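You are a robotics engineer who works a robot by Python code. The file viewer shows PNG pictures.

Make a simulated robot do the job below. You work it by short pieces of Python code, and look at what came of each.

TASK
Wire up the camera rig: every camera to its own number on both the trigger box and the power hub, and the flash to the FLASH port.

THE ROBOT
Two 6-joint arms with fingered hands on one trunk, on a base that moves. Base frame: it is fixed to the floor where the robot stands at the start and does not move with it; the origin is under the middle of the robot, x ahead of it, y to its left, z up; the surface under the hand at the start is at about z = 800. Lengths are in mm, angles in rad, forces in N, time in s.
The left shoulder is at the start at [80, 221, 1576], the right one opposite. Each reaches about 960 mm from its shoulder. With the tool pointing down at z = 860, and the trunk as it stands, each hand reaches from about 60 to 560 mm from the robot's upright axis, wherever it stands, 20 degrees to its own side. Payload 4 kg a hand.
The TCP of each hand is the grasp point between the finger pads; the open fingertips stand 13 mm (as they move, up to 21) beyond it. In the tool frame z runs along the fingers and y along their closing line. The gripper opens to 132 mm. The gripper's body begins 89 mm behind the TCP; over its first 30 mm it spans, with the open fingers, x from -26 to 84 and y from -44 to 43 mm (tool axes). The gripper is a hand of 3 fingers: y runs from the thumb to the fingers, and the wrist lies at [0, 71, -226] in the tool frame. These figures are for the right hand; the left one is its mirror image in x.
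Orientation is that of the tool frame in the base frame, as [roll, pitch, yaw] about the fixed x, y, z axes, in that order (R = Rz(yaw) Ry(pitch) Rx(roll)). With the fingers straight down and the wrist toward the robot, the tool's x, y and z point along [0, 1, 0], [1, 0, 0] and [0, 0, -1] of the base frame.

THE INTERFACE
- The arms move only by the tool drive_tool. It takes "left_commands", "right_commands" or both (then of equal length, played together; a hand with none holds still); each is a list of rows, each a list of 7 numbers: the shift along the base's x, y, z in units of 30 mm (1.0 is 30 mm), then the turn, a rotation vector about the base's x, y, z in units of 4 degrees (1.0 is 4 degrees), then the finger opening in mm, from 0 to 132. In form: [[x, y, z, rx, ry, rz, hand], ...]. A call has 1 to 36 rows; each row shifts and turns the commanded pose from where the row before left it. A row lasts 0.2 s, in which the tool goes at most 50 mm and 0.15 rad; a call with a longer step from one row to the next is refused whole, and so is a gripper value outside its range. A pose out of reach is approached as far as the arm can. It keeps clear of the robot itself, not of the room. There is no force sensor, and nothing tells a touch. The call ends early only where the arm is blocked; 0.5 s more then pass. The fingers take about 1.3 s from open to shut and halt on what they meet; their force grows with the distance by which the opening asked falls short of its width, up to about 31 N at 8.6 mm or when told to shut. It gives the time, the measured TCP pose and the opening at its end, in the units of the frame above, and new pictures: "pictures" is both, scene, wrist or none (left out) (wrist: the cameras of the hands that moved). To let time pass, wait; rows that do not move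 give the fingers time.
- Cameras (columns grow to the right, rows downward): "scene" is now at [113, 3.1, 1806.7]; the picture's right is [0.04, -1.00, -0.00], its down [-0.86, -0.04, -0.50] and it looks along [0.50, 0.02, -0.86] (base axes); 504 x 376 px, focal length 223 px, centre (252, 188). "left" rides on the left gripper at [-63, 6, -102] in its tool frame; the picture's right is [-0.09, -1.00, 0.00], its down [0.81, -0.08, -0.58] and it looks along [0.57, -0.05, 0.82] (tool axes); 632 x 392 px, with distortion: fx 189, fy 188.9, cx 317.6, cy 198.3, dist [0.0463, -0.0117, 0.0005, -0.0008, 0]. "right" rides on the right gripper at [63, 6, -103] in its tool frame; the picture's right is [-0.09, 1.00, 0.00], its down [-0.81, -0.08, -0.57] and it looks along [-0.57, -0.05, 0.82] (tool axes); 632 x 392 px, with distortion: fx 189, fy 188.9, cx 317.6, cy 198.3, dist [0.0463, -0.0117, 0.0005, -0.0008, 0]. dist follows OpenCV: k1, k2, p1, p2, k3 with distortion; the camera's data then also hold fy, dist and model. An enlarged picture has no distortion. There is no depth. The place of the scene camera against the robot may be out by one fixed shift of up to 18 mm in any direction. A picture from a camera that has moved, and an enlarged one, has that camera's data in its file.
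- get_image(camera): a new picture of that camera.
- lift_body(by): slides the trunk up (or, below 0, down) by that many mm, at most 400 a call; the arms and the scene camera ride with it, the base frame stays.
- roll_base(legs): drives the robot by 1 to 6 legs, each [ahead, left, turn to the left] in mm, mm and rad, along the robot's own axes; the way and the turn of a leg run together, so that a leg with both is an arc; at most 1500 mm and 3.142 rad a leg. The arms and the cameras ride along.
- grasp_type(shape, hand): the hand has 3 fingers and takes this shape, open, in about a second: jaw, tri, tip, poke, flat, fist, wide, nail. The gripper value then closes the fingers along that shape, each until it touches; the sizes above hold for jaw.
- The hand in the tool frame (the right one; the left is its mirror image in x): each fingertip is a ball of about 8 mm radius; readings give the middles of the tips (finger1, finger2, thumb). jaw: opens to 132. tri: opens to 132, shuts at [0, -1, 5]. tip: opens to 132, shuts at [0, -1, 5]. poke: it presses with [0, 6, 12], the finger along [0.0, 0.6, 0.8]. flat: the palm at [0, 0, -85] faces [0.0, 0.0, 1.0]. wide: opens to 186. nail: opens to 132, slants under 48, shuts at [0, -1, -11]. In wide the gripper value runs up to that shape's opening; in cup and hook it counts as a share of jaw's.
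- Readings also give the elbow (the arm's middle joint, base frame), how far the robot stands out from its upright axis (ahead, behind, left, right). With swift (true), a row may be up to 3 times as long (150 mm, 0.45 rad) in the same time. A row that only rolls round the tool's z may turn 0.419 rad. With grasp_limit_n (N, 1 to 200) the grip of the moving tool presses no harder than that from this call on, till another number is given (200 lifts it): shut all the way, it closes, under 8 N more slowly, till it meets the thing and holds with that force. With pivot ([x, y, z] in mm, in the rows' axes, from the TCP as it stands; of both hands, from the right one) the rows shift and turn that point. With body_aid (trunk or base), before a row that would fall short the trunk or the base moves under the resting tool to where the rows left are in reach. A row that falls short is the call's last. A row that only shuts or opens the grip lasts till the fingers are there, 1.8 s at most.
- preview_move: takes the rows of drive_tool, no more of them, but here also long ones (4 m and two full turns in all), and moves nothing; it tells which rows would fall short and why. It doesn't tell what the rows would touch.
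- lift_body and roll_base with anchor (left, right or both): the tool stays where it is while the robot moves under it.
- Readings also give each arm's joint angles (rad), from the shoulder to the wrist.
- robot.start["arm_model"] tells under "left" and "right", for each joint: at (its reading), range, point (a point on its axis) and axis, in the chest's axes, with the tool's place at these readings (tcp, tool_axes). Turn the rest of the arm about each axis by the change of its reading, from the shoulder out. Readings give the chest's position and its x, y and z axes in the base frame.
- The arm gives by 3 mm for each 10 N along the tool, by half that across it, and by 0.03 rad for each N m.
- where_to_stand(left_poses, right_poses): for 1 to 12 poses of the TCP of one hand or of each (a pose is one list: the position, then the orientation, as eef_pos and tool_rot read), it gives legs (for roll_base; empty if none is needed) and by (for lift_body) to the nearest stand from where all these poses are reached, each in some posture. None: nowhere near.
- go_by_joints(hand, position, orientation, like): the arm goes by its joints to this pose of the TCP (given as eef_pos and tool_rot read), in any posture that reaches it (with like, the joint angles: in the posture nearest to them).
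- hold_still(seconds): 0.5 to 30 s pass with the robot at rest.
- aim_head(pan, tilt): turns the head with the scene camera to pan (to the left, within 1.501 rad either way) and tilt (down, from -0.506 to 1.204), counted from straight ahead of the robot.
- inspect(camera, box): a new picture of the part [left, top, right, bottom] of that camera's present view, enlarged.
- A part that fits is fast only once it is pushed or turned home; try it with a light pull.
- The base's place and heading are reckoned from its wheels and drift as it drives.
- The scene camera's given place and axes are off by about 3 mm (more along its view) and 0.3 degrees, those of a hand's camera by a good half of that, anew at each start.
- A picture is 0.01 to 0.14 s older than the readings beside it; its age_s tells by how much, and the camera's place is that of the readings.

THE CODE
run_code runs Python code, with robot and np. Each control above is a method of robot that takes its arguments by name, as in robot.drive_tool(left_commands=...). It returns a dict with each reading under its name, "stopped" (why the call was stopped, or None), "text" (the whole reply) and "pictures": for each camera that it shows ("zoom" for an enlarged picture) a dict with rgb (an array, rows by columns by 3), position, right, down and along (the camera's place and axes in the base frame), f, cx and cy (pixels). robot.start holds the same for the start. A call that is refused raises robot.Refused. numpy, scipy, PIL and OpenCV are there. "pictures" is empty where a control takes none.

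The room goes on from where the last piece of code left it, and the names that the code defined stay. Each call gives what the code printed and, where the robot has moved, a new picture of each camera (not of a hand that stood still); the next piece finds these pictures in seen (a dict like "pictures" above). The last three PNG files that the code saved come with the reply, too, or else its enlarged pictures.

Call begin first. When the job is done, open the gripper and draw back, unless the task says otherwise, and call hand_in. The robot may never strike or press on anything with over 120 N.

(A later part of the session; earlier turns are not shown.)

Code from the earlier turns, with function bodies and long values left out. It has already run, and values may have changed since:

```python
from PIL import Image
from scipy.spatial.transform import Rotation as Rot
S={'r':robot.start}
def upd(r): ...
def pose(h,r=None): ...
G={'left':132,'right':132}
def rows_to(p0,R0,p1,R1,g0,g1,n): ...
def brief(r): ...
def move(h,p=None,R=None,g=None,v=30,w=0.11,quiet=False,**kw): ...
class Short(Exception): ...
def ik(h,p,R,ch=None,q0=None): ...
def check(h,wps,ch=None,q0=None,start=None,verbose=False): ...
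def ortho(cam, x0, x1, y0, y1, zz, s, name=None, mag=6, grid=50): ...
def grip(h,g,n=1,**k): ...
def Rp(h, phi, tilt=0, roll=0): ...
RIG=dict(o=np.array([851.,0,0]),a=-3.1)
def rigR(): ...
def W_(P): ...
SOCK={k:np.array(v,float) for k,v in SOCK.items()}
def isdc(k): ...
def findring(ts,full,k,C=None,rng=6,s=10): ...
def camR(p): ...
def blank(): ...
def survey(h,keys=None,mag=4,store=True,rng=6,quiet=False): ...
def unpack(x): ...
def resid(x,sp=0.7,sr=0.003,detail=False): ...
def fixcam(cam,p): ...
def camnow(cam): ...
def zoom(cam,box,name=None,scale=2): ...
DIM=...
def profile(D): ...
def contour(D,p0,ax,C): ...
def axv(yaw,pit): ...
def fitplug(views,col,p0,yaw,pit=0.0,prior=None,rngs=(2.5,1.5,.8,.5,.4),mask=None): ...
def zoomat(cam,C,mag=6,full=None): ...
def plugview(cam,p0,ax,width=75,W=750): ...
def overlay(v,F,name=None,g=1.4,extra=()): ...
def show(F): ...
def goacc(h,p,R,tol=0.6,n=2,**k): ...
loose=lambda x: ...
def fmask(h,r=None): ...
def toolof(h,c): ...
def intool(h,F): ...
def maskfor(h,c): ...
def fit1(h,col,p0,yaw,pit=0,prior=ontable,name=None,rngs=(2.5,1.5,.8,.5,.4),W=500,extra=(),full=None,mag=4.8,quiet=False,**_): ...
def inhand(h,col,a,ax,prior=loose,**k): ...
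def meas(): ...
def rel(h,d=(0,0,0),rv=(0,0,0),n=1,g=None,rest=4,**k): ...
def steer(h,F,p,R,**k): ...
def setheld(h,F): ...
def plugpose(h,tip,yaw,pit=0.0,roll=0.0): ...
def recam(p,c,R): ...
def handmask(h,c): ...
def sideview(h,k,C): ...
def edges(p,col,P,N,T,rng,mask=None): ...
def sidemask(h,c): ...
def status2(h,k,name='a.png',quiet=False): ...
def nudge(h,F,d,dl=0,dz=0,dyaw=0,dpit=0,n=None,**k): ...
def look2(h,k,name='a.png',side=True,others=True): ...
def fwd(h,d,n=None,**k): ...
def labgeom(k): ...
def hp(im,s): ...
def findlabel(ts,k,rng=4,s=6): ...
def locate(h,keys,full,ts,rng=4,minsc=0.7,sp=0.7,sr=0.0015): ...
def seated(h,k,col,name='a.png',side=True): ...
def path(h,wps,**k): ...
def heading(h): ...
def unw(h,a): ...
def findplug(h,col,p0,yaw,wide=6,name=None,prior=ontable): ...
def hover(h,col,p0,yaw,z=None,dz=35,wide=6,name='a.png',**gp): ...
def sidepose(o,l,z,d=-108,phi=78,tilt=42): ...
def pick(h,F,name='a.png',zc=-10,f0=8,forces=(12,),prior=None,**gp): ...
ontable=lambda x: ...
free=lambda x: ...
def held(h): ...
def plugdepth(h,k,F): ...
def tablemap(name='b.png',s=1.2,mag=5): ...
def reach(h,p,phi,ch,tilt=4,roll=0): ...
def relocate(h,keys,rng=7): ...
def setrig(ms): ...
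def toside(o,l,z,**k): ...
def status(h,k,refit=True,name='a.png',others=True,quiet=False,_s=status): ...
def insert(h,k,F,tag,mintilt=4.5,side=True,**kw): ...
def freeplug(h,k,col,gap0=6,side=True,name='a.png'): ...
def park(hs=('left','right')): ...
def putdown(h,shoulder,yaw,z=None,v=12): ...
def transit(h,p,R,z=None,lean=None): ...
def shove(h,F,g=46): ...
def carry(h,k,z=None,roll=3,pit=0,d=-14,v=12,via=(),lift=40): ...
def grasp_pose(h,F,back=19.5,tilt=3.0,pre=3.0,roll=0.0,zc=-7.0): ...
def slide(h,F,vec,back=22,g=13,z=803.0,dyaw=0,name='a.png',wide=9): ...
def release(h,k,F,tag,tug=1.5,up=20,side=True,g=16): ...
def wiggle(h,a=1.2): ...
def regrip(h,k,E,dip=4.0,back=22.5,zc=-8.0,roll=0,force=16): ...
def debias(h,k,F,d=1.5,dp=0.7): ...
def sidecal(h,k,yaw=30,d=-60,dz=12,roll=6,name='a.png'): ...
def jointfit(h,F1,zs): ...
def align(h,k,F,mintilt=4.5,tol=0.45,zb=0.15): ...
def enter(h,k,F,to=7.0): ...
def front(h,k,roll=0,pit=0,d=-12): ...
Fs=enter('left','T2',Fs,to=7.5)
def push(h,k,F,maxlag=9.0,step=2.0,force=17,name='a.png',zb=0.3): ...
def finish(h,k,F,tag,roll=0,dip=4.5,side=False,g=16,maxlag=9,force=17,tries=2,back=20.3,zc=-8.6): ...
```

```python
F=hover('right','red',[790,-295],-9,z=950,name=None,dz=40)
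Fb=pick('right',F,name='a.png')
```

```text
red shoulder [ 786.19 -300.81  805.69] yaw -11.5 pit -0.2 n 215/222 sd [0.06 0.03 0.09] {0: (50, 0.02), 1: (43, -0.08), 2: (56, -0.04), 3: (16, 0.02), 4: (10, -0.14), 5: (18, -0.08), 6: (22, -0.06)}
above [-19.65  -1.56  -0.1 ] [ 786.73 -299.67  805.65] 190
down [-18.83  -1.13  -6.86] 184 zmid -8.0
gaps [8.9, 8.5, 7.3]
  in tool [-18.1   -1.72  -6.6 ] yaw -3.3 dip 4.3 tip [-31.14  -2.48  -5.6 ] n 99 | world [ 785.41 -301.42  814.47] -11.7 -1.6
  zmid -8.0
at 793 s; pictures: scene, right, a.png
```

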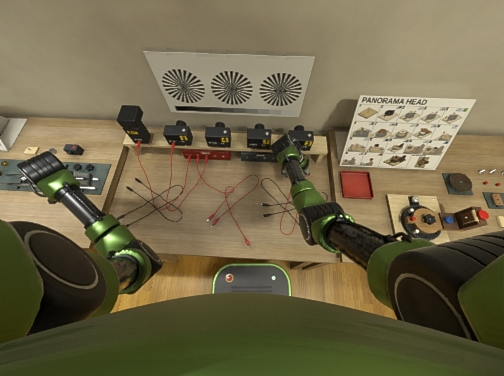

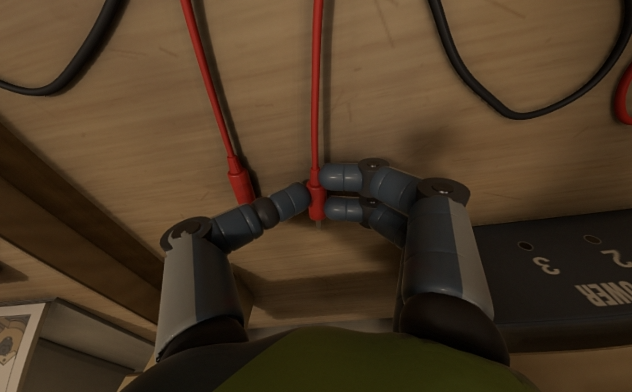

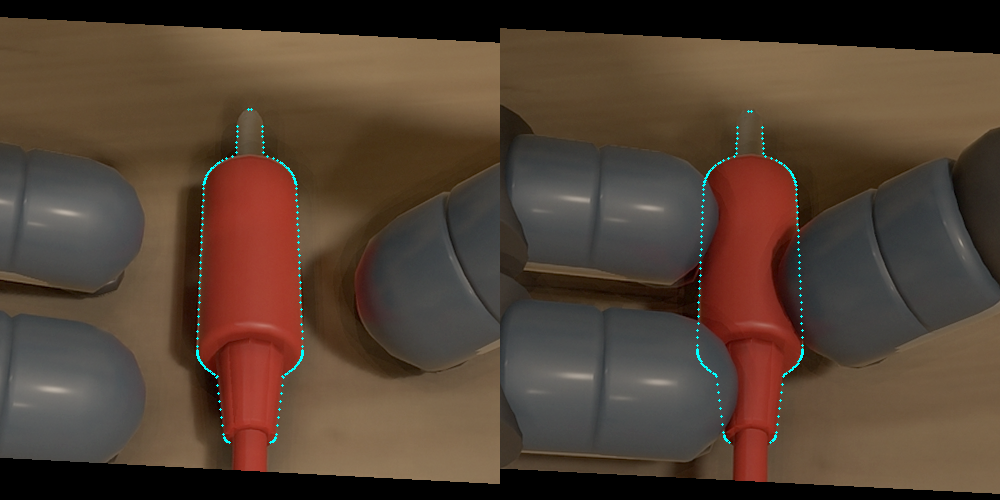

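```python
w=[([765,-290,835],Rp('right',0,3)),([755,-200,838],Rp('right',30,3)),([750,-100,835],Rp('right',45,3)),([752,-10,825],Rp('right',45,3)),([752,-10,801],Rp('right',45,3))]
print(check('right',w,verbose=True))
for p,R in w[:3]: path('right',[(p,R)],v=10,w=0.07); print(held('right'))
rel('right'); M=ortho('scene',420,860,-460,120,804,1.2,'a.png',mag=4)
```

```text
[ 765. -290.  835.] [-0.21  0.31  0.    1.13 -0.69 -1.56 -1.3 ] 0.0 0.45
[ 755. -200.  838.] [-0.39  0.25  0.    1.23 -0.7  -1.37 -1.59] 0.0 0.64
[ 750. -100.  835.] [-0.57  0.32  0.    1.11 -0.7  -1.28 -1.62] 0.0 0.72
[752. -10. 825.] [-0.7   0.55  0.    0.72 -0.73 -1.25 -1.4 ] 0.0 0.69
[752. -10. 801.] [-0.7   0.62  0.    0.51 -0.77 -1.15 -1.3 ] 0.0 0.48
{'q': array([-0.7 ,  0.62,  0.  ,  0.51, -0.77, -1.15, -1.3 ]), 'marg': np.float64(0.445), 'err': np.float64(0.0), 'minw': np.float64(1.15)}
7.1
7.1
LOST, gap 0.0
Traceback (most recent call last):
  File "code100", line 4, in <module>
    for p,R in w[:3]: path('right',[(p,R)],v=10,w=0.07); print(held('right'))
                                                               ~~~~^^^^^^^^^
  File "code58", line 5, in held
    if g<2.5: print('LOST, gap',g); raise Short()
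                                    ^^^^^^^^^^^^^
Short
at 799 s; pictures: scene, right
```

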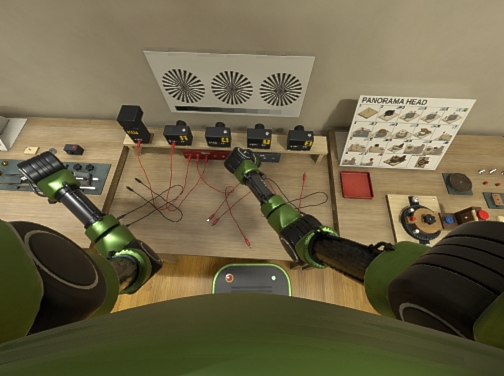

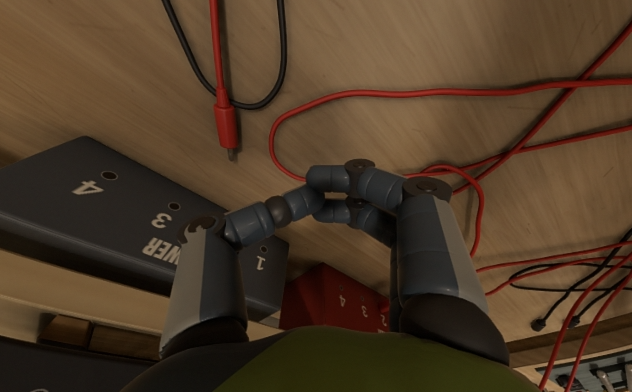

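```python
G['right']=24; park(['right']); M=ortho('scene',420,860,-460,120,804,1.7,'a.png',mag=6)
```

```text
at 810 s; pictures: scene, right, a.png
```

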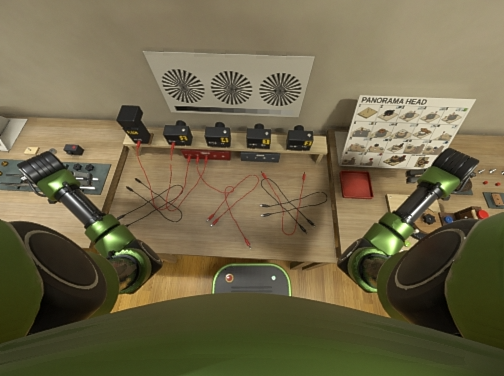

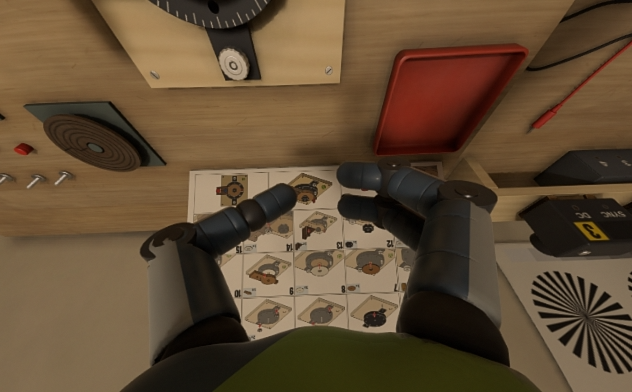

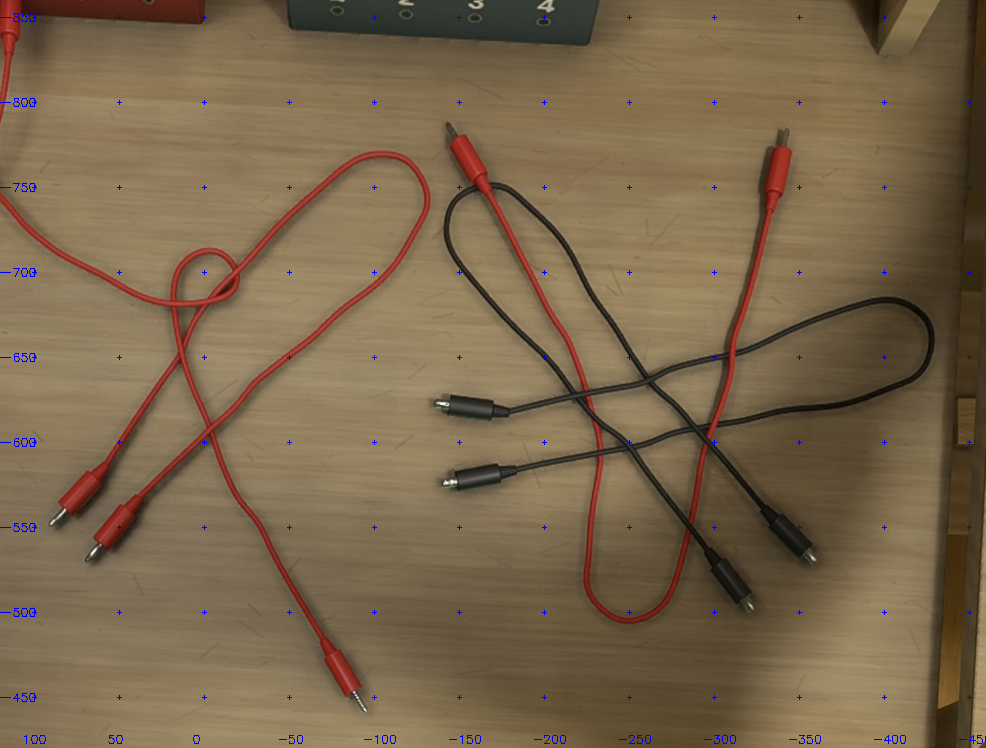

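```python
F=hover('right','red',[777,-154],27,z=950,name=None,dz=40)
grip('right',18,2)
Fb=pick('right',F,name='a.png',back=18.0)
print(brief(S['r']))
```

```text
red shoulder [ 779.68 -156.34  805.78] yaw 29.1 pit -0.1 n 162/220 sd [0.06 0.04 0.1 ] {0: (50, 0.03), 1: (6, -0.28), 2: (54, -0.0), 3: (12, -0.02), 5: (18, 0.01), 6: (22, -0.11)}
above [-17.25  -1.59  -1.  ] [ 780.43 -157.15  805.32] 182
down [-17.27  -2.37  -4.96] 181 zmid -6.5
gaps [9.4, 8.7, 7.3]
  in tool [-12.09  -1.96 -11.34] yaw -8.9 dip 17.6 tip [-24.41  -3.99  -7.39] n 30 | world [ 775.35 -158.81  818.29] 22.9 -14.4
  zmid -15.0
t=827.2 stop=None | l [652.8 503.6 997.7] rpy[-179.7  -17.7   -0.2] gap 21.8 | r [ 763.4 -164.   807.8] rpy[-179.7    3.  -147.9] gap 7.3
at 827 s; pictures: scene, right, a.png
```

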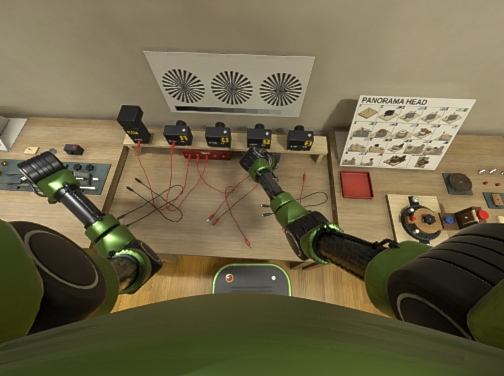

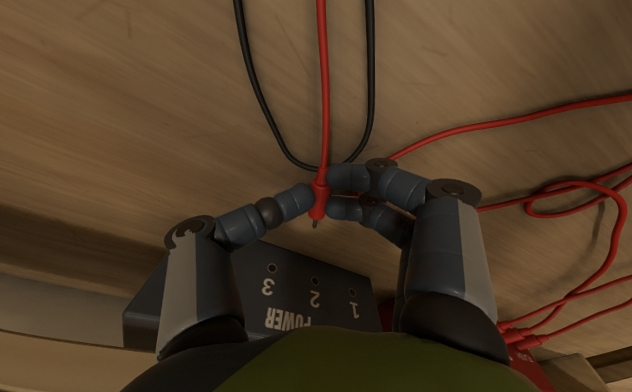

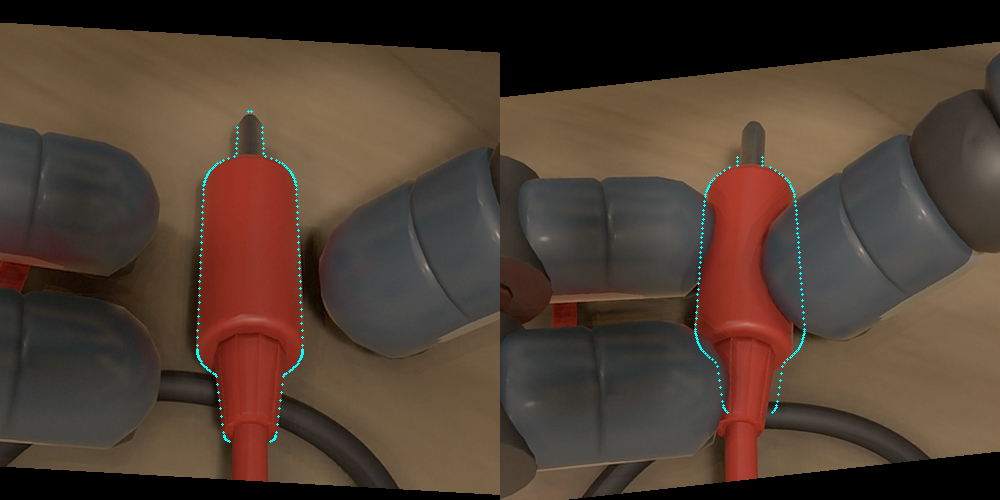

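```python
def drag(h,wps,v=5,z=None):
    gs=[]
    for x,y,yaw in wps:
        p=np.array([x,y,z or pose(h)[0][2]]); path(h,[(p,Rp(h,yaw,3))],v=v,w=0.05); gs.append(S['r'][h+'_finger_gap'])
        if gs[-1]<3.5: print('slip at',p); break
    rel(h); print('gaps',gs,pose(h)[0])
drag('right',[(765,-140,38),(766,-115,45),(767,-90,50),(767,-65,55),(767,-40,58)],z=808)
M=ortho('scene',420,860,-460,120,804,1.2,'a.png',mag=4)
```

```text
gaps [7.8, 7.8, 7.8, 7.8, 7.8] [766.1 -40.9 809.9]
at 838 s; pictures: scene, right, a.png
```

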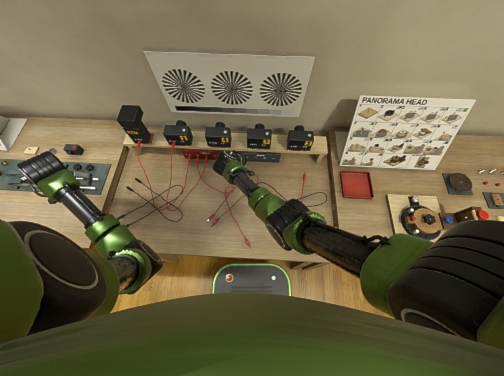

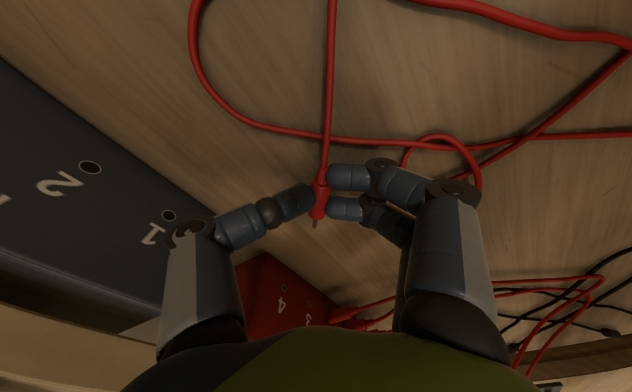

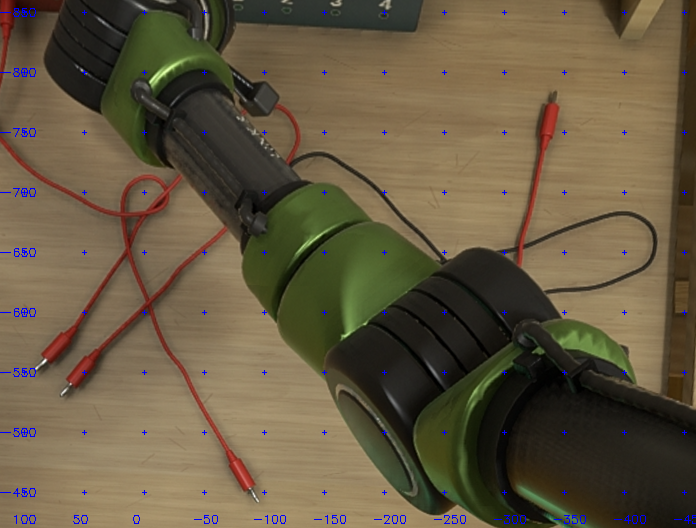

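```python
w=[(765,-10,60),(760,20,62),(752,50,66),(742,80,70),(732,110,72),(725,135,74)]
print(check('right',[([x,y,809],Rp('right',a,3)) for x,y,a in w],verbose=True))
drag('right',w[:4],z=809)
```

```text
[765. -10. 809.] [-0.68  0.54  0.    0.68 -0.75 -1.03 -1.59] 0.0 0.64
[760.  20. 809.] [-0.72  0.62  0.    0.54 -0.78 -0.99 -1.53] 0.0 0.5
[752.  50. 809.] [-0.77  0.72  0.    0.35 -0.82 -0.91 -1.47] 0.0 0.31
[742.  80. 809.] [-0.81  0.79  0.    0.24 -0.83 -0.86 -1.46] 37.6 0.2
[732. 110. 809.] [-0.86  0.77  0.    0.3  -0.79 -0.89 -1.5 ] 23.4 0.27
[725. 135. 809.] [-0.89  0.78  0.    0.3  -0.77 -0.89 -1.53] 34.7 0.27
{'q': array([-0.89,  0.78,  0.  ,  0.3 , -0.77, -0.89, -1.53]), 'marg': np.float64(0.069), 'err': np.float64(37.6), 'minw': np.float64(0.82)}
path bad {'q': array([-0.81,  0.79,  0.  ,  0.22, -0.84, -0.85, -1.45]), 'marg': np.float64(0.093), 'err': np.float64(29.3), 'minw': np.float64(0.83)}
[742.  80. 809.] [-0.81  0.79  0.    0.22 -0.84 -0.85 -1.45] 29.3 0.19
Traceback (most recent call last):
  File "code104", line 4, in <module>
    drag('right',w[:4],z=809)
    ~~~~^^^^^^^^^^^^^^^^^^^^^
  File "code103", line 5, in drag
    p=np.array([x,y,z or pose(h)[0][2]]); path(h,[(p,Rp(h,yaw,3))],v=v,w=0.05); gs.append(S['r'][h+'_finger_gap'])
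                                          ~~~~^^^^^^^^^^^^^^^^^^^^^^^^^^^^^^^^
  File "code50", line 4, in path
    if c['err']>1 or c['marg']<0.02: print('path bad',c); check(h,wps,verbose=True); raise Short()
                                                                                     ^^^^^^^^^^^^^
Short
at 848 s; pictures: scene, right
```

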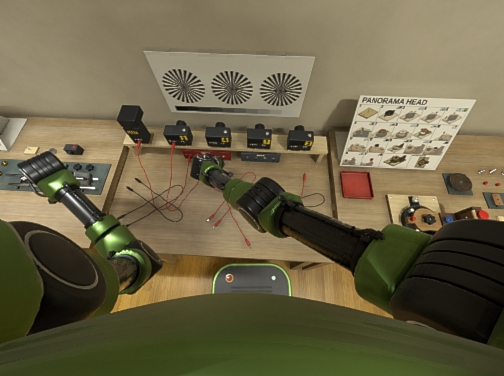

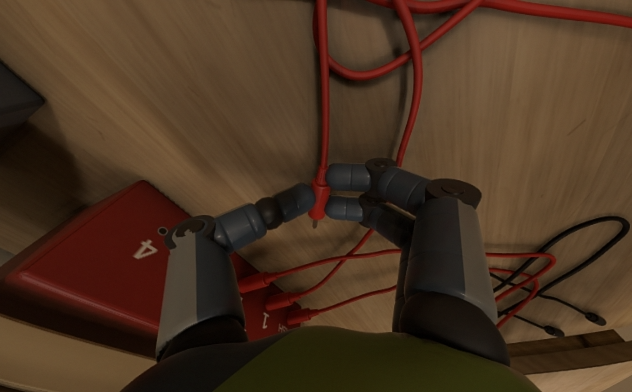

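```python
import inspect as _ins
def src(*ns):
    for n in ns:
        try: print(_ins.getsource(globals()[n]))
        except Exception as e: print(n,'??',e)
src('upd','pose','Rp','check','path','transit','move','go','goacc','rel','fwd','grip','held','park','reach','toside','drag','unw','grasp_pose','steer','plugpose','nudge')
```

```text
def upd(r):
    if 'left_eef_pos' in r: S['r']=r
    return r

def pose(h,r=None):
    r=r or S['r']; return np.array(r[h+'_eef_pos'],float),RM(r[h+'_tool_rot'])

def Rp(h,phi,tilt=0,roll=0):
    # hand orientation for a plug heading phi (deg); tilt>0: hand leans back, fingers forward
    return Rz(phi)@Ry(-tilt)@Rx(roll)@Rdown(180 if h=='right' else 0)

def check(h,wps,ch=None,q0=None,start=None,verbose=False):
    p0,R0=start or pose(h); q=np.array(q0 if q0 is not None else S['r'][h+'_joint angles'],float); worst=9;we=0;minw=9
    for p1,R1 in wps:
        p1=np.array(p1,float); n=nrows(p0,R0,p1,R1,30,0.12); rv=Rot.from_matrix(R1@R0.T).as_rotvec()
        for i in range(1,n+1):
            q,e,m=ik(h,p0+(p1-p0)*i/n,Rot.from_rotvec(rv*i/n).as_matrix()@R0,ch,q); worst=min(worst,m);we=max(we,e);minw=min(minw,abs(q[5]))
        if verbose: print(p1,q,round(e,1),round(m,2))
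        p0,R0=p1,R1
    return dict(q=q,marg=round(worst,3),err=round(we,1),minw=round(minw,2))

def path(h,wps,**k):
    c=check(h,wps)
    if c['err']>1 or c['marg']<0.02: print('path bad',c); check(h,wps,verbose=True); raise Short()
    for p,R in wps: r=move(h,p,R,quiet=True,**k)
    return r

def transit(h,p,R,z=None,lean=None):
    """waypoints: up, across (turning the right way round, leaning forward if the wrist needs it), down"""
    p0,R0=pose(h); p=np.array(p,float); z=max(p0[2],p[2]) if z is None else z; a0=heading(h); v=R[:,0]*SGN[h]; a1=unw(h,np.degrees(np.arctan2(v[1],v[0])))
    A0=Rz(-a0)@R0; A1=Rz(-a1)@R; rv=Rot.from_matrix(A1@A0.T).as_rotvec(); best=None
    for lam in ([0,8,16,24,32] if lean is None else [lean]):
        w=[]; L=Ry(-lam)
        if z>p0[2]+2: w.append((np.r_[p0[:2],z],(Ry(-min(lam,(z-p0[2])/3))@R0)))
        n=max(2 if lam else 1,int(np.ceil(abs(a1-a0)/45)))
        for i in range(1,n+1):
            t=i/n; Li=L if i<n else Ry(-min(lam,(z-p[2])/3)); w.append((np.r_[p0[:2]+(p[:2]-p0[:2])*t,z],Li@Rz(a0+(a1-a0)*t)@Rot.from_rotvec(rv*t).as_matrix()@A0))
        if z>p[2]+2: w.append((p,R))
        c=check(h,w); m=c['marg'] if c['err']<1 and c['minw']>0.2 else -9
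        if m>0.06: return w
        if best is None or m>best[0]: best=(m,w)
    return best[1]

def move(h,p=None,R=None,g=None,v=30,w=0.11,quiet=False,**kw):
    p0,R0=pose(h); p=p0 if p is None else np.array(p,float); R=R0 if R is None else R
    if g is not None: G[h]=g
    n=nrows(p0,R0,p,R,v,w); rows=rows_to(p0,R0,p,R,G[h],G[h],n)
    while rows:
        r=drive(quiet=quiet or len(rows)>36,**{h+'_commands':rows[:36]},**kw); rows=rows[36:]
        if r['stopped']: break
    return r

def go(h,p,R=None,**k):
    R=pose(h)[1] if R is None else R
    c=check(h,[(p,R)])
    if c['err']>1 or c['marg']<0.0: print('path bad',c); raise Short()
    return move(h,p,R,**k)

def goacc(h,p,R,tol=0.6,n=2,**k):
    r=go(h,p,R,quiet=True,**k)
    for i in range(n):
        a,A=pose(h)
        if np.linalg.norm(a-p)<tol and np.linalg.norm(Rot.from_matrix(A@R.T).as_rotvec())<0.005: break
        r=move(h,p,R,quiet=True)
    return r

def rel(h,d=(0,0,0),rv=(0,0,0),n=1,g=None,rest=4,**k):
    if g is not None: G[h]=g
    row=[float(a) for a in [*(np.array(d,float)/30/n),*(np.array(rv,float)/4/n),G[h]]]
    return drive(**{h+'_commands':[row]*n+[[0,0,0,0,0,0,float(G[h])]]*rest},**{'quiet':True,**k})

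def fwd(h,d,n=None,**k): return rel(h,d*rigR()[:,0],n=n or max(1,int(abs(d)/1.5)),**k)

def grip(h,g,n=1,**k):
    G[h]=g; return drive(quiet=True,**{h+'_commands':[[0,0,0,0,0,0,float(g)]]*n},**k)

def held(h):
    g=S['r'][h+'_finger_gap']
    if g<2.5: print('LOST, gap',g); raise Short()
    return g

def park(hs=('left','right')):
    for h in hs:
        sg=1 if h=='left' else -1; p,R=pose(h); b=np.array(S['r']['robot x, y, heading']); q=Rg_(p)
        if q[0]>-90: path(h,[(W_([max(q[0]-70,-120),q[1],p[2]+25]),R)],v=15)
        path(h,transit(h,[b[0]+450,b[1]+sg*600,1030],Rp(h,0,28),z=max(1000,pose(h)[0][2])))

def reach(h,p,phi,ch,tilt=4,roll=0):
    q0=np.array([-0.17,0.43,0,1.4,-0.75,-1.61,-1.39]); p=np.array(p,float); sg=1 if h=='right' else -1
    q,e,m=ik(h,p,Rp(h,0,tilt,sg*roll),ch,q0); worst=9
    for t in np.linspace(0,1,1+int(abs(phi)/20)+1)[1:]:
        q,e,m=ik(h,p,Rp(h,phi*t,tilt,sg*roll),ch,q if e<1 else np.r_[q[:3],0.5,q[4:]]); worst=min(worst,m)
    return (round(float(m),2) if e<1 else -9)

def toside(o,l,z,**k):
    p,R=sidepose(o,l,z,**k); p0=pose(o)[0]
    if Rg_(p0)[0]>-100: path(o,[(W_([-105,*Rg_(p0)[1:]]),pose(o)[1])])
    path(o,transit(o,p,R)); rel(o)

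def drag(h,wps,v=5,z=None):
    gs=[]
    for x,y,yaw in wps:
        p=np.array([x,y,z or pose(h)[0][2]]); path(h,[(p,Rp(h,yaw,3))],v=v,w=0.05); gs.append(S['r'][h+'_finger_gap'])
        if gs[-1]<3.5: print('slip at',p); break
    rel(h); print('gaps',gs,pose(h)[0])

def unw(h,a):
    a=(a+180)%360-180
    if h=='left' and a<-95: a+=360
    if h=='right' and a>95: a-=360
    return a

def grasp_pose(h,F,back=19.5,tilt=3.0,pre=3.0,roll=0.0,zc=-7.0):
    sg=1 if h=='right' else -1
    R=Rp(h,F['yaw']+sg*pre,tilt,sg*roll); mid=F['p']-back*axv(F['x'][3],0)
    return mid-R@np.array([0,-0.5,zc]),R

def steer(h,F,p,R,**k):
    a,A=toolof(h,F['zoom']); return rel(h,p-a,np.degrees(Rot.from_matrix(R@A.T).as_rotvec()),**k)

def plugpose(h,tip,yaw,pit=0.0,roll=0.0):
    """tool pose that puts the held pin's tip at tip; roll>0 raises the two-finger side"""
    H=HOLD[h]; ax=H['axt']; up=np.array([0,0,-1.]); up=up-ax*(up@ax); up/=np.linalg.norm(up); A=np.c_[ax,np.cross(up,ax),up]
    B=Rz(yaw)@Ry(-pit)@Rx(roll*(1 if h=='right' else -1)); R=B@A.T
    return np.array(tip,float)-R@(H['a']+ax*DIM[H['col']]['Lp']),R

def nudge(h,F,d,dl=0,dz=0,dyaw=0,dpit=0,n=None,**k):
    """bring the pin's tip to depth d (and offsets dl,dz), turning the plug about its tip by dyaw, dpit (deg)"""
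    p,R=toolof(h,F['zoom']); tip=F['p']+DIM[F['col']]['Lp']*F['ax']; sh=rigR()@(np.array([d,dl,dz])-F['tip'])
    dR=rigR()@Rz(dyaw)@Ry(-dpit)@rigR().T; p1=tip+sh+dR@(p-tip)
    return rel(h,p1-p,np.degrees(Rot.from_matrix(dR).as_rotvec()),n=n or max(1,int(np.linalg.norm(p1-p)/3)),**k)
at 848 s; pictures: none, as the robot has not moved
```

```python
h='right'
print(pose(h), S['r'][h+'_finger_gap'])
rel(h,[0,0,-7],n=3); grip(h,22,3); rel(h,[0,0,35],n=3)
print(pose(h)[0])
F=findplug(h,'red',[760,66],60,wide=12,name='a.png')
park(('right',))
m=tablemap('b.png',1.4)
```

```text
(array([751.9,  51.2, 809.3]), array([[-0.4 , -0.91,  0.02],
       [-0.91,  0.41,  0.04],
       [-0.05,  0.  , -1.  ]])) 7.8
t=852.5 stop=None | l [651.7 503.  998. ] rpy[-179.7  -17.6   -0.2] gap 21.8 | r [755.2  51.8 811. ] rpy[ 179.9    2.6 -113.8] gap 22.3
STOP None ['right hand out of reach, approached as far as the arm can: row 2 (row 2: joint 3 at its end (1 is at the shoulder); short by 13.0 mm and 0.0 rad)']
Traceback (most recent call last):
  File "code109", line 3, in <module>
    rel(h,[0,0,-7],n=3); grip(h,22,3); rel(h,[0,0,35],n=3)
                                       ~~~^^^^^^^^^^^^^^^^
  File "code32", line 5, in rel
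    return drive(**{h+'_commands':[row]*n+[[0,0,0,0,0,0,float(G[h])]]*rest},**{'quiet':True,**k})
  File "code5", line 9, in drive
    if not ok: raise Short()
               ^^^^^^^^^^^^^
Short
at 853 s; pictures: scene, right
```

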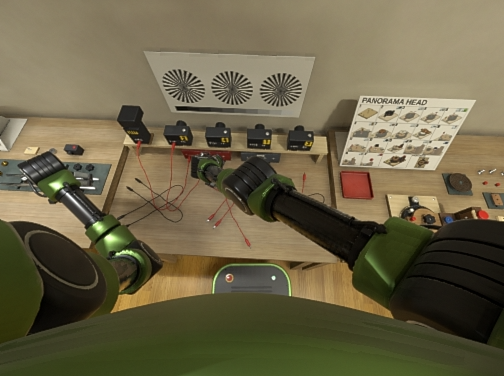

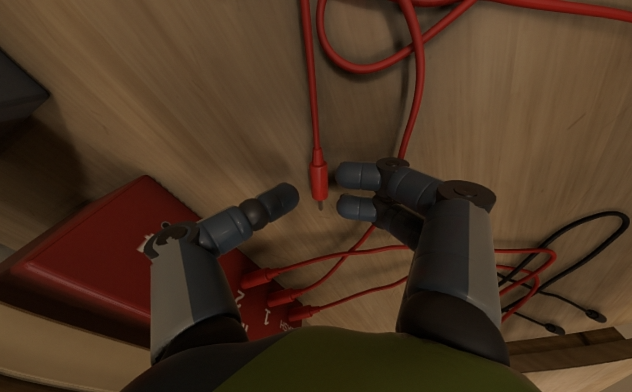

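```python
p,R=pose(h); print(p,heading(h),S['r'][h+'_joint angles'],S['r'].get('chest'))
for d,hd,t in [([0,0,20],66,3),([0,0,20],60,3),([0,0,20],66,10),([-5,-10,20],62,8),([0,0,20],55,3),([-10,-20,25],55,10)]:
    print(d,hd,t,check(h,[(p+d,Rp(h,hd,t))]))
    try:
        rows=rows_to(p,R,p+d,Rp(h,hd,t),22,22,4); print(robot.preview_move(right_commands=rows)['text'][:300])
    except Exception as e: print(e)
```

```text
[755.2  51.8 811. ] 66.15328610750542 [-0.771, 0.859, 0.0, 0.077, -0.908, -0.826, -1.339] None
[0, 0, 20] 66 3 {'q': array([-0.78,  5.99,  0.  ,  0.  , -0.99, -2.85,  3.04]), 'marg': np.float64(-3.831), 'err': np.float64(1135.3), 'minw': np.float64(2.85)}
right hand would fall short: row 1, 2, 4 (row 1: joint 3 at its end (1 is at the shoulder); short by 5.0 mm and 0.0 rad; another posture of the arm reaches the last pose; with body_aid the robot looks for a place from which the rows are in reach)
right fingertips at the last pose, as now bent (base 
[0, 0, 20] 60 3 {'q': array([-0.77,  4.55,  0.  ,  0.  , -0.51, -2.47,  3.98]), 'marg': np.float64(-2.382), 'err': np.float64(1443.6), 'minw': np.float64(2.47)}
right hand would fall short: row 2, 4 (row 2: joint 3 at its end (1 is at the shoulder); short by 7.0 mm and 0.035 rad; another posture of the arm reaches the last pose; with body_aid the robot looks for a place from which the rows are in reach)
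right fingertips at the last pose, as now bent (base f
[0, 0, 20] 66 10 {'q': array([-0.8 ,  7.77,  0.  ,  0.  , -0.65, -0.94,  4.45]), 'marg': np.float64(-5.606), 'err': np.float64(1133.5), 'minw': np.float64(0.94)}
right hand would fall short: row 1, 2, 3, 4 (row 1: joint 3 at its end (1 is at the shoulder); short by 6.0 mm and 0.035 rad; another posture of the arm reaches the last pose; with body_aid the robot looks for a place from which the rows are in reach)
right fingertips at the last pose, as now bent (
[-5, -10, 20] 62 8 {'q': array([-0.83,  5.98,  0.  ,  0.  , -1.05, -2.85,  3.04]), 'marg': np.float64(-3.812), 'err': np.float64(1117.8), 'minw': np.float64(2.85)}
right hand would fall short: row 1, 2, 3, 4 (row 1: joint 3 at its end (1 is at the shoulder); short by 6.0 mm and 0.035 rad; another posture of the arm reaches the last pose; with body_aid the robot looks for a place from which the rows are in reach)
right fingertips at the last pose, as now bent (
[0, 0, 20] 55 3 {'q': array([-0.77,  0.89,  0.  ,  0.07, -0.86, -0.96, -1.23]), 'marg': np.float64(0.032), 'err': np.float64(0.0), 'minw': np.float64(0.92)}
right hand would fall short: row 3 (row 3: joint 3 at its end (1 is at the shoulder); short by 6.0 mm and 0.052 rad; another posture of the arm reaches the last pose; with body_aid the robot looks for a place from which the rows are in reach)
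right fingertips at the last pose, as now bent (base fram
[-10, -20, 25] 55 10 {'q': array([-0.74,  6.72,  0.  ,  1.02, -0.62, -1.21,  4.66]), 'marg': np.float64(-4.551), 'err': np.float64(1083.4), 'minw': np.float64(1.21)}
right hand would fall short: row 1, 2, 3, 4 (row 1: joint 3 at its end (1 is at the shoulder); short by 9.0 mm and 0.052 rad; another posture of the arm reaches the last pose; with body_aid the robot looks for a place from which the rows are in reach)
right fingertips at the last pose, as now bent (
at 853 s; pictures: scene
```

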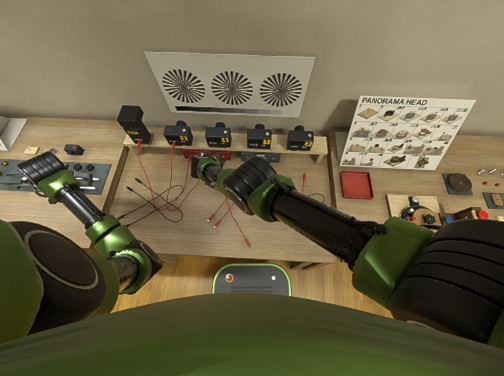

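```python
r=upd(robot.lift_body(by=30)); print(r['text'][:200]); print([k for k in r.keys()])
p,R=pose(h); print(p,heading(h),S['r'][h+'_joint angles'])
for d,hd,t in [([0,0,5],50,3),([-10,-20,10],45,0),([-20,-40,10],35,0),([-20,-40,0],45,0)]:
    rows=rows_to(p,R,p+d,Rp(h,hd,t),22,22,6); print(d,hd,t,robot.preview_move(right_commands=rows)['text'][:160])
```

```text
time_s: 853.7
left_eef_pos: [653.8, 504.6, 1028.7]
left_tool_rot: [-3.136, -0.307, -0.002]
left_finger_gap: 21.8
left_shape: nail
left_fingertips: [[-11.5, 18.2, -11.2], [12.4, 19.1, -11.6], [-0.5, -2
['stopped', 'text', 'time_s', 'left_eef_pos', 'left_tool_rot', 'left_finger_gap', 'left_shape', 'left_fingertips', 'left_joint angles', 'left_elbow', 'right_eef_pos', 'right_tool_rot', 'right_finger_gap', 'right_shape', 'right_fingertips', 'right_joint angles', 'right_elbow', 'trunk travel left (down, up)', 'robot x, y, heading', 'stands out', 'chest position', 'chest axes', 'head pan, tilt', 'pictures']
[756.   53.  841.7] 66.15328610750542 [-0.771, 0.89, 0.0, 0.016, -0.929, -0.808, -1.307]
[0, 0, 5] 50 3 every row is in reach
right fingertips at the last pose, as now bent (base frame): [[732.0, 55.0, 857.0], [747.0, 73.0, 858.0], [770.0, 39.0, 858.0]]
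[-10, -20, 10] 45 0 every row is in reach
right fingertips at the last pose, as now bent (base frame): [[723.0, 37.0, 863.0], [740.0, 54.0, 863.0], [759.0, 18.0, 864.0]]
[-20, -40, 10] 35 0 every row is in reach
right fingertips at the last pose, as now bent (base frame): [[714.0, 20.0, 863.0], [734.0, 34.0, 863.0], [746.0, -5.0, 864.0]]
[-20, -40, 0] 45 0 right hand would fall short: row 4 (row 4: joint 3 at its end (1 is at the shoulder); short by 10.0 mm and 0.052 rad; another posture of the arm reaches the las
at 854 s; pictures: scene, right, left
```

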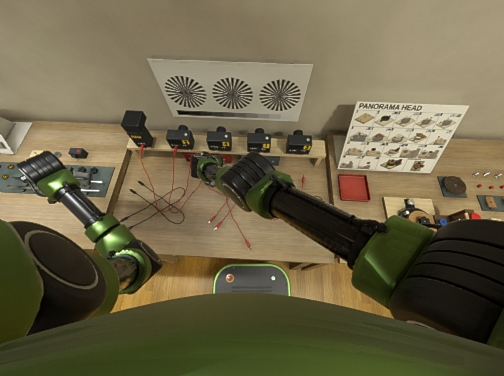

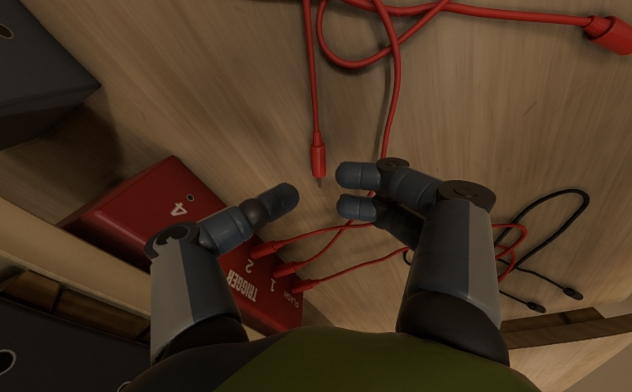

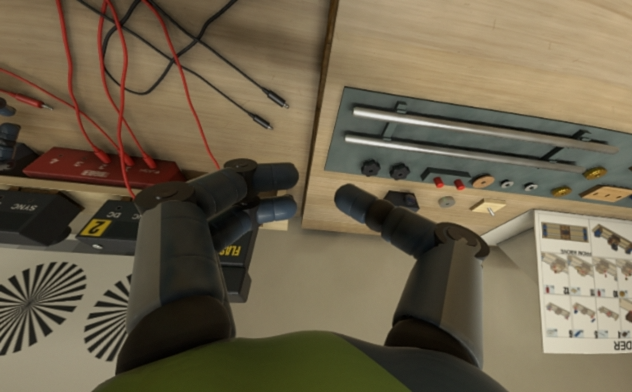

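```python
F=findplug(h,'red',[760,66],60,wide=12,name='a.png'); FE=F
move(h,p+[-20,-40,15],Rp(h,32,0),v=10,w=0.1,quiet=True)
move(h,p+[-60,-140,60],Rp(h,10,0),v=20,w=0.1,quiet=True)
print(S['r'][h+'_joint angles'],S['r']['chest position'])
park(('right',))
r=upd(robot.lift_body(by=-30)); print(S['r']['chest position'])
m=tablemap('b.png',1.4)
```

```text
red shoulder [758.21  63.75 805.79] yaw 64.0 pit 0.0 n 231/234 sd [0.03 0.05 0.08] {0: (50, 0.01), 1: (54, 0.01), 2: (60, -0.02), 3: (13, -0.02), 4: (12, 0.01), 5: (18, -0.02), 6: (24, 0.01)}
t=855.9 stop=None | l [ 653.4  504.3 1029.2] rpy[-179.7  -17.7   -0.2] gap 21.8 | r [736.5  13.9 855.7] rpy[-180.    -0.3 -147.9] gap 22.3
STOP None ['right hand out of reach, approached as far as the arm can: row 1 (row 1: joint 3 at its end (1 is at the shoulder); short by 22.0 mm and 0.07 rad)']
Traceback (most recent call last):
  File "code112", line 3, in <module>
    move(h,p+[-60,-140,60],Rp(h,10,0),v=20,w=0.1,quiet=True)
    ~~~~^^^^^^^^^^^^^^^^^^^^^^^^^^^^^^^^^^^^^^^^^^^^^^^^^^^^
  File "code4", line 23, in move
    r=drive(quiet=quiet or len(rows)>36,**{h+'_commands':rows[:36]},**kw); rows=rows[36:]
  File "code5", line 9, in drive
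    if not ok: raise Short()
               ^^^^^^^^^^^^^
Short
at 856 s; pictures: scene, right, a.png
```

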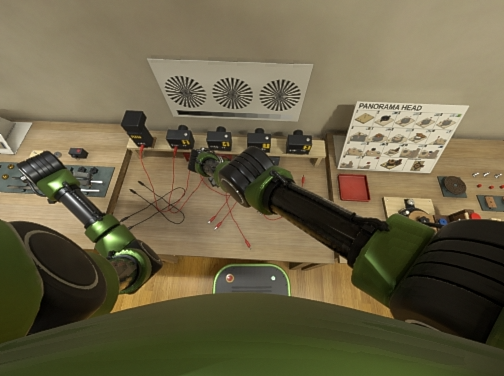

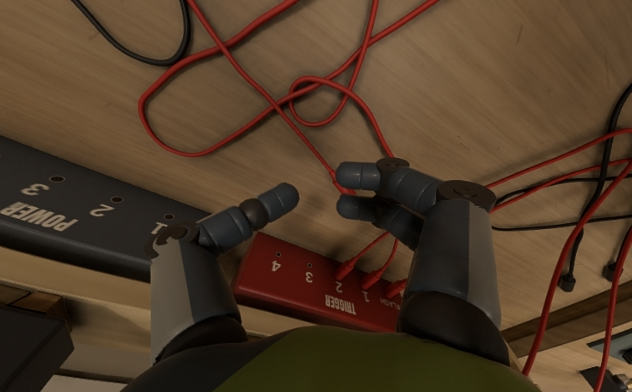

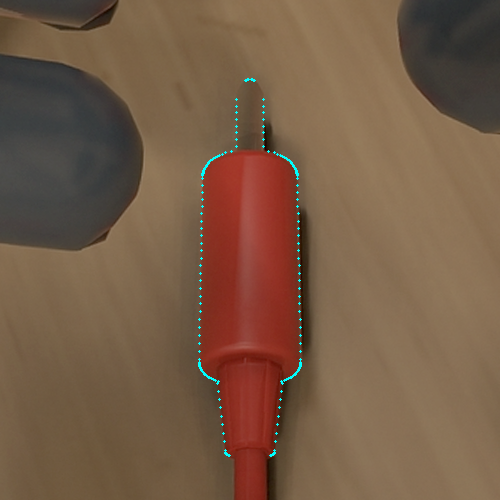

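```python
p,R=pose(h); print(p,heading(h),S['r'][h+'_joint angles'],S['r']['chest position'],S['r']['right_elbow'])
am=robot.start['arm_model']['right']; print([ (j['range']) for j in am['joints']] if 'joints' in am else am)
for d,hd,t in [([0,0,10],32,0),([-10,0,10],32,0),([-20,0,0],32,0),([-5,-10,5],32,0),([0,-20,10],25,0),([0,0,0],20,0),([0,0,10],32,-5),([0,0,0],32,5)]:
    rows=rows_to(p,R,p+d,Rp(h,hd,t),22,22,6); print(d,hd,t,robot.preview_move(right_commands=rows)['text'][:120].replace('\n',' '))
```

```text
[736.5  13.9 855.7] 32.11959307673454 [-0.761, 0.92, 0.0, 0.005, -0.742, -1.203, -0.998] [204.7, -96.1, 1515.9] [514.8, -102.0, 1320.1]
{'at': [0.09669, 0.76393, 0.0, 0.56985, -0.06877, -2.02615, -0.10455], 'range': [[-1.8675, 1.8675], [-1.15192, 2.16421], [0.0, 0.0], [0.03491, 2.56563], [-2.86234, 2.86234], [-2.00713, 2.00713], [-3.00197, 3.00197]], 'point': [[73.6, -220.7, 104.1], [74.0, -220.7, 0.4], [151.7, -228.2, -80.5], [360.4, -248.4, -243.0], [457.6, -257.8, -305.2], [682.8, -279.6, -359.0], [638.2, -279.6, -412.9]], 'axis': [[0.0038, -0.0001, -1.0], [-0.0965, -0.9953, -0.0003], [0.0, 0.0, 0.0], [-0.0965, -0.9953, -0.0003], [0.9684, -0.0938, -0.2311], [-0.0804, -0.9945, 0.0666], [-0.638, 0.0, -0.77]], 'slides': [False, False, False, False, False, False, False], 'tcp': [613.6, -279.6, -585.0], 'tool_axes': [[0.0, 1.0, 0.0], [1.0, 0.0, 0.0063], [0.0063, 0.0, -1.0]]}
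[0, 0, 10] 32 0 right hand would fall short: row 4 (row 4: joint 3 at its end (1 is at the shoulder); short by 4.0 mm and 0.0 rad; anoth
[-10, 0, 10] 32 0 right hand would fall short: row 2, 4, 6 (row 2: joint 3 at its end (1 is at the shoulder); short by 4.0 mm and 0.0 rad;
[-20, 0, 0] 32 0 right hand would fall short: row 2, 4, 6 (row 2: joint 3 at its end (1 is at the shoulder); short by 4.0 mm and 0.0 rad;
[-5, -10, 5] 32 0 right hand would fall short: row 2, 4, 6 (row 2: joint 3 at its end (1 is at the shoulder); short by 3.0 mm and 0.0 rad;
[0, -20, 10] 25 0 right hand would fall short: row 2, 4, 6 (row 2: joint 3 at its end (1 is at the shoulder); short by 4.0 mm and 0.017 ra
[0, 0, 0] 20 0 every row is in reach right fingertips at the last pose, as now bent (base frame): [[718.0, 27.0, 867.0], [740.0, 35.0, 
[0, 0, 10] 32 -5 every row is in reach right fingertips at the last pose, as now bent (base frame): [[716.0, 24.0, 878.0], [736.0, 36.0, 
[0, 0, 0] 32 5 every row is in reach right fingertips at the last pose, as now bent (base frame): [[715.0, 23.0, 866.0], [735.0, 35.0,
at 856 s; pictures: scene
```

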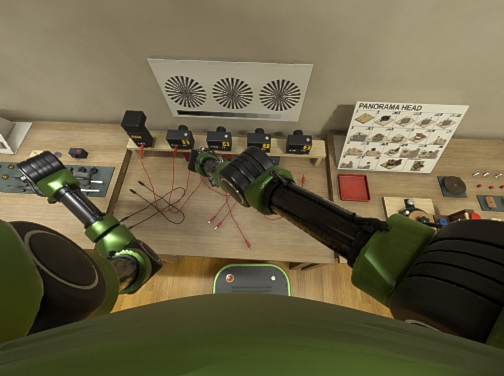

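```python
r=upd(robot.lift_body(by=90)); p,R=pose(h); print(p,S['r'][h+'_joint angles'])
tp=p+[-50,-60,30]; TR=Rp(h,15,5)
q0=np.array(S['r'][h+'_joint angles']); q0[3]=0.7; q0[1]-=0.3
q,e,m=ik(h,tp,TR,None,q0); print(q,e,m)
assert e<1 and q[3]>0.3
r=upd(robot.go_by_joints(hand=h,position=[float(a) for a in tp],orientation=[float(a) for a in Rot.from_matrix(TR).as_euler('xyz')],like=[float(a) for a in q]))
print(r['stopped'],pose(h)[0],heading(h),S['r'][h+'_joint angles'])
```

```text
[735.5  13.6 925.5] [-0.761, 0.918, 0.0, 0.012, -0.742, -1.204, -1.002]
[-0.74  0.34  0.    1.15 -0.66 -1.74 -1.1 ] 0.0004316325753641509 0.2656889581339654
None [685.2 -46.2 956.2] 14.930859222809845 [-0.749, 0.33, 0.0, 1.168, -0.658, -1.752, -1.094]
at 860 s; pictures: scene, right, left
```

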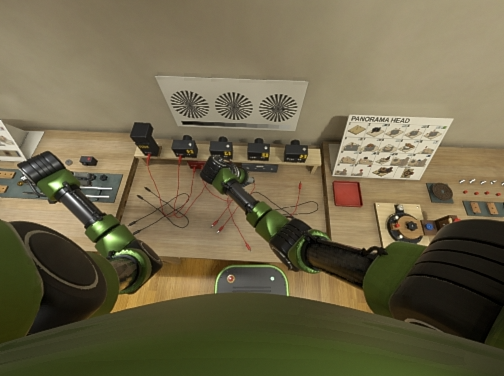

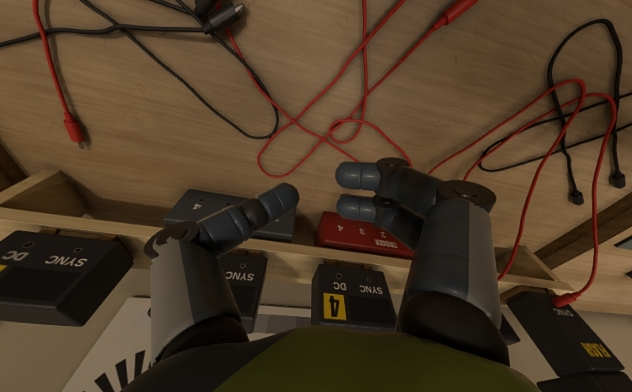

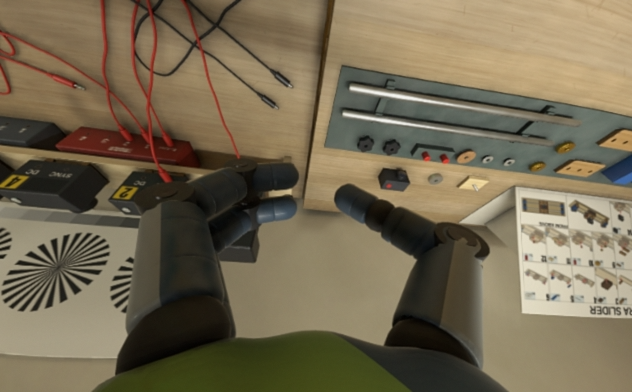

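```python
print(S['r']['chest position'],S['r']['trunk travel left (down, up)'])
b=np.array(S['r']['robot x, y, heading'])
path(h,transit(h,[b[0]+450,b[1]-600,1100],Rp(h,0,28),z=1100))
r=upd(robot.lift_body(by=float(1487-S['r']['chest position'][2]))); print(S['r']['chest position'],pose('left')[0],pose('right')[0])
m=tablemap('b.png',1.4)
```

```text
[204.5, -96.3, 1587.1] [-840.0, 0.0]
[203.0, -98.1, 1489.5] [ 651.4  501.9 1002.4] [ 650.2 -693.  1001.8]
at 870 s; pictures: scene, right, left, b.png
```

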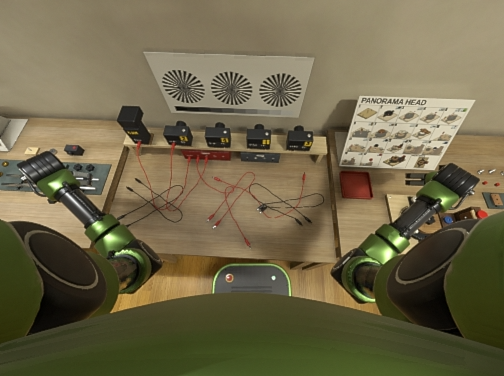

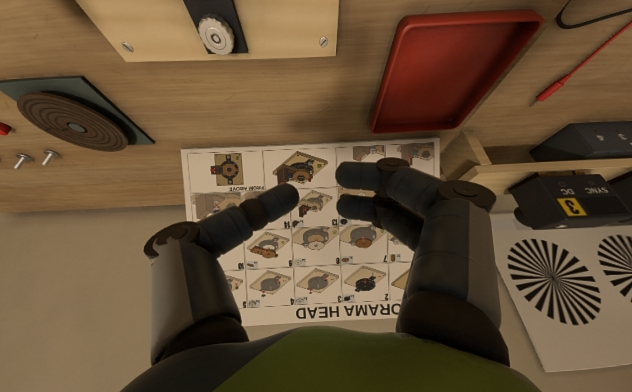

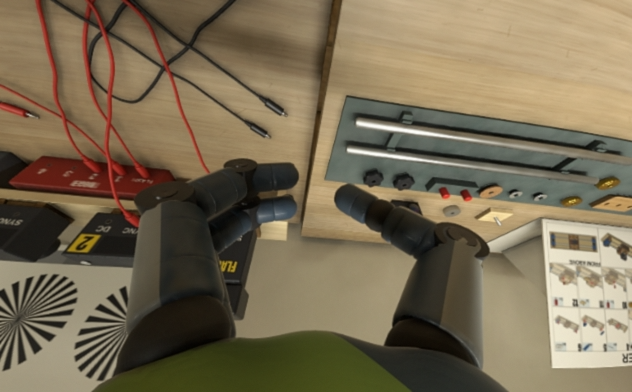

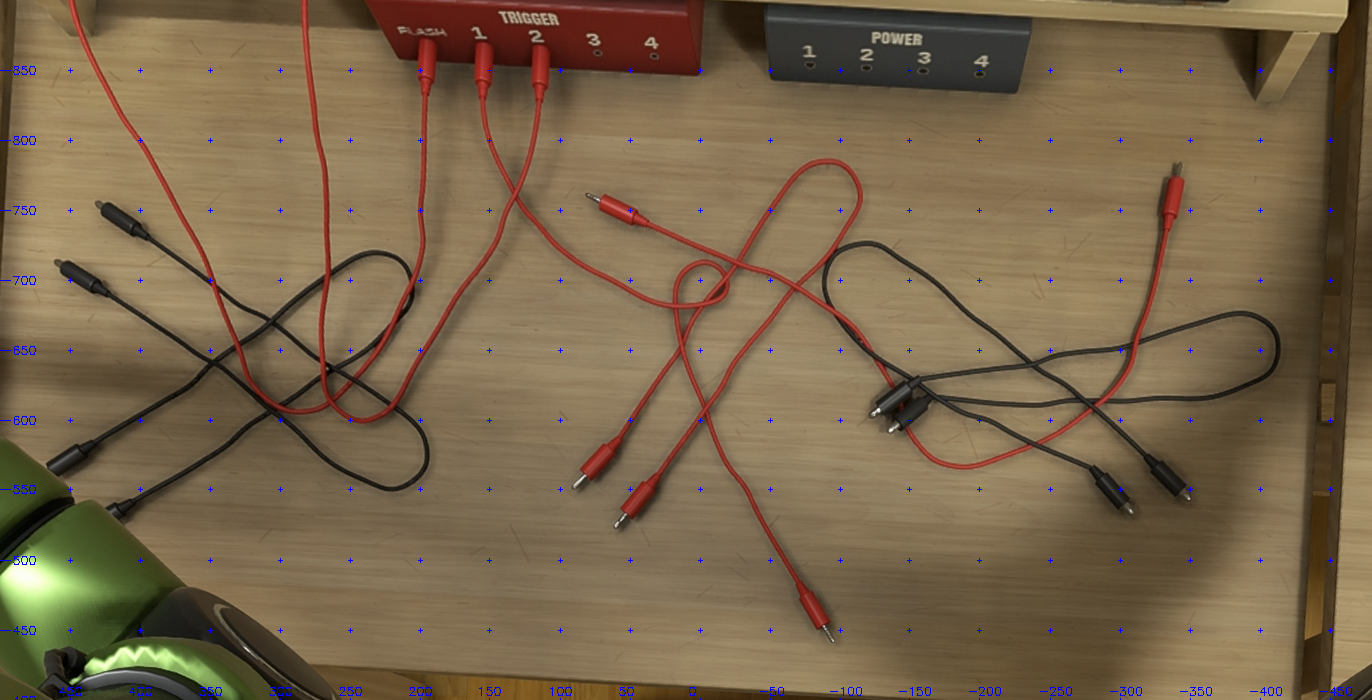

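```python
m=ortho('scene',480,800,-430,-40,804,3.4,'b.png',mag=6)
```

```text
at 870 s; pictures: b.png
```

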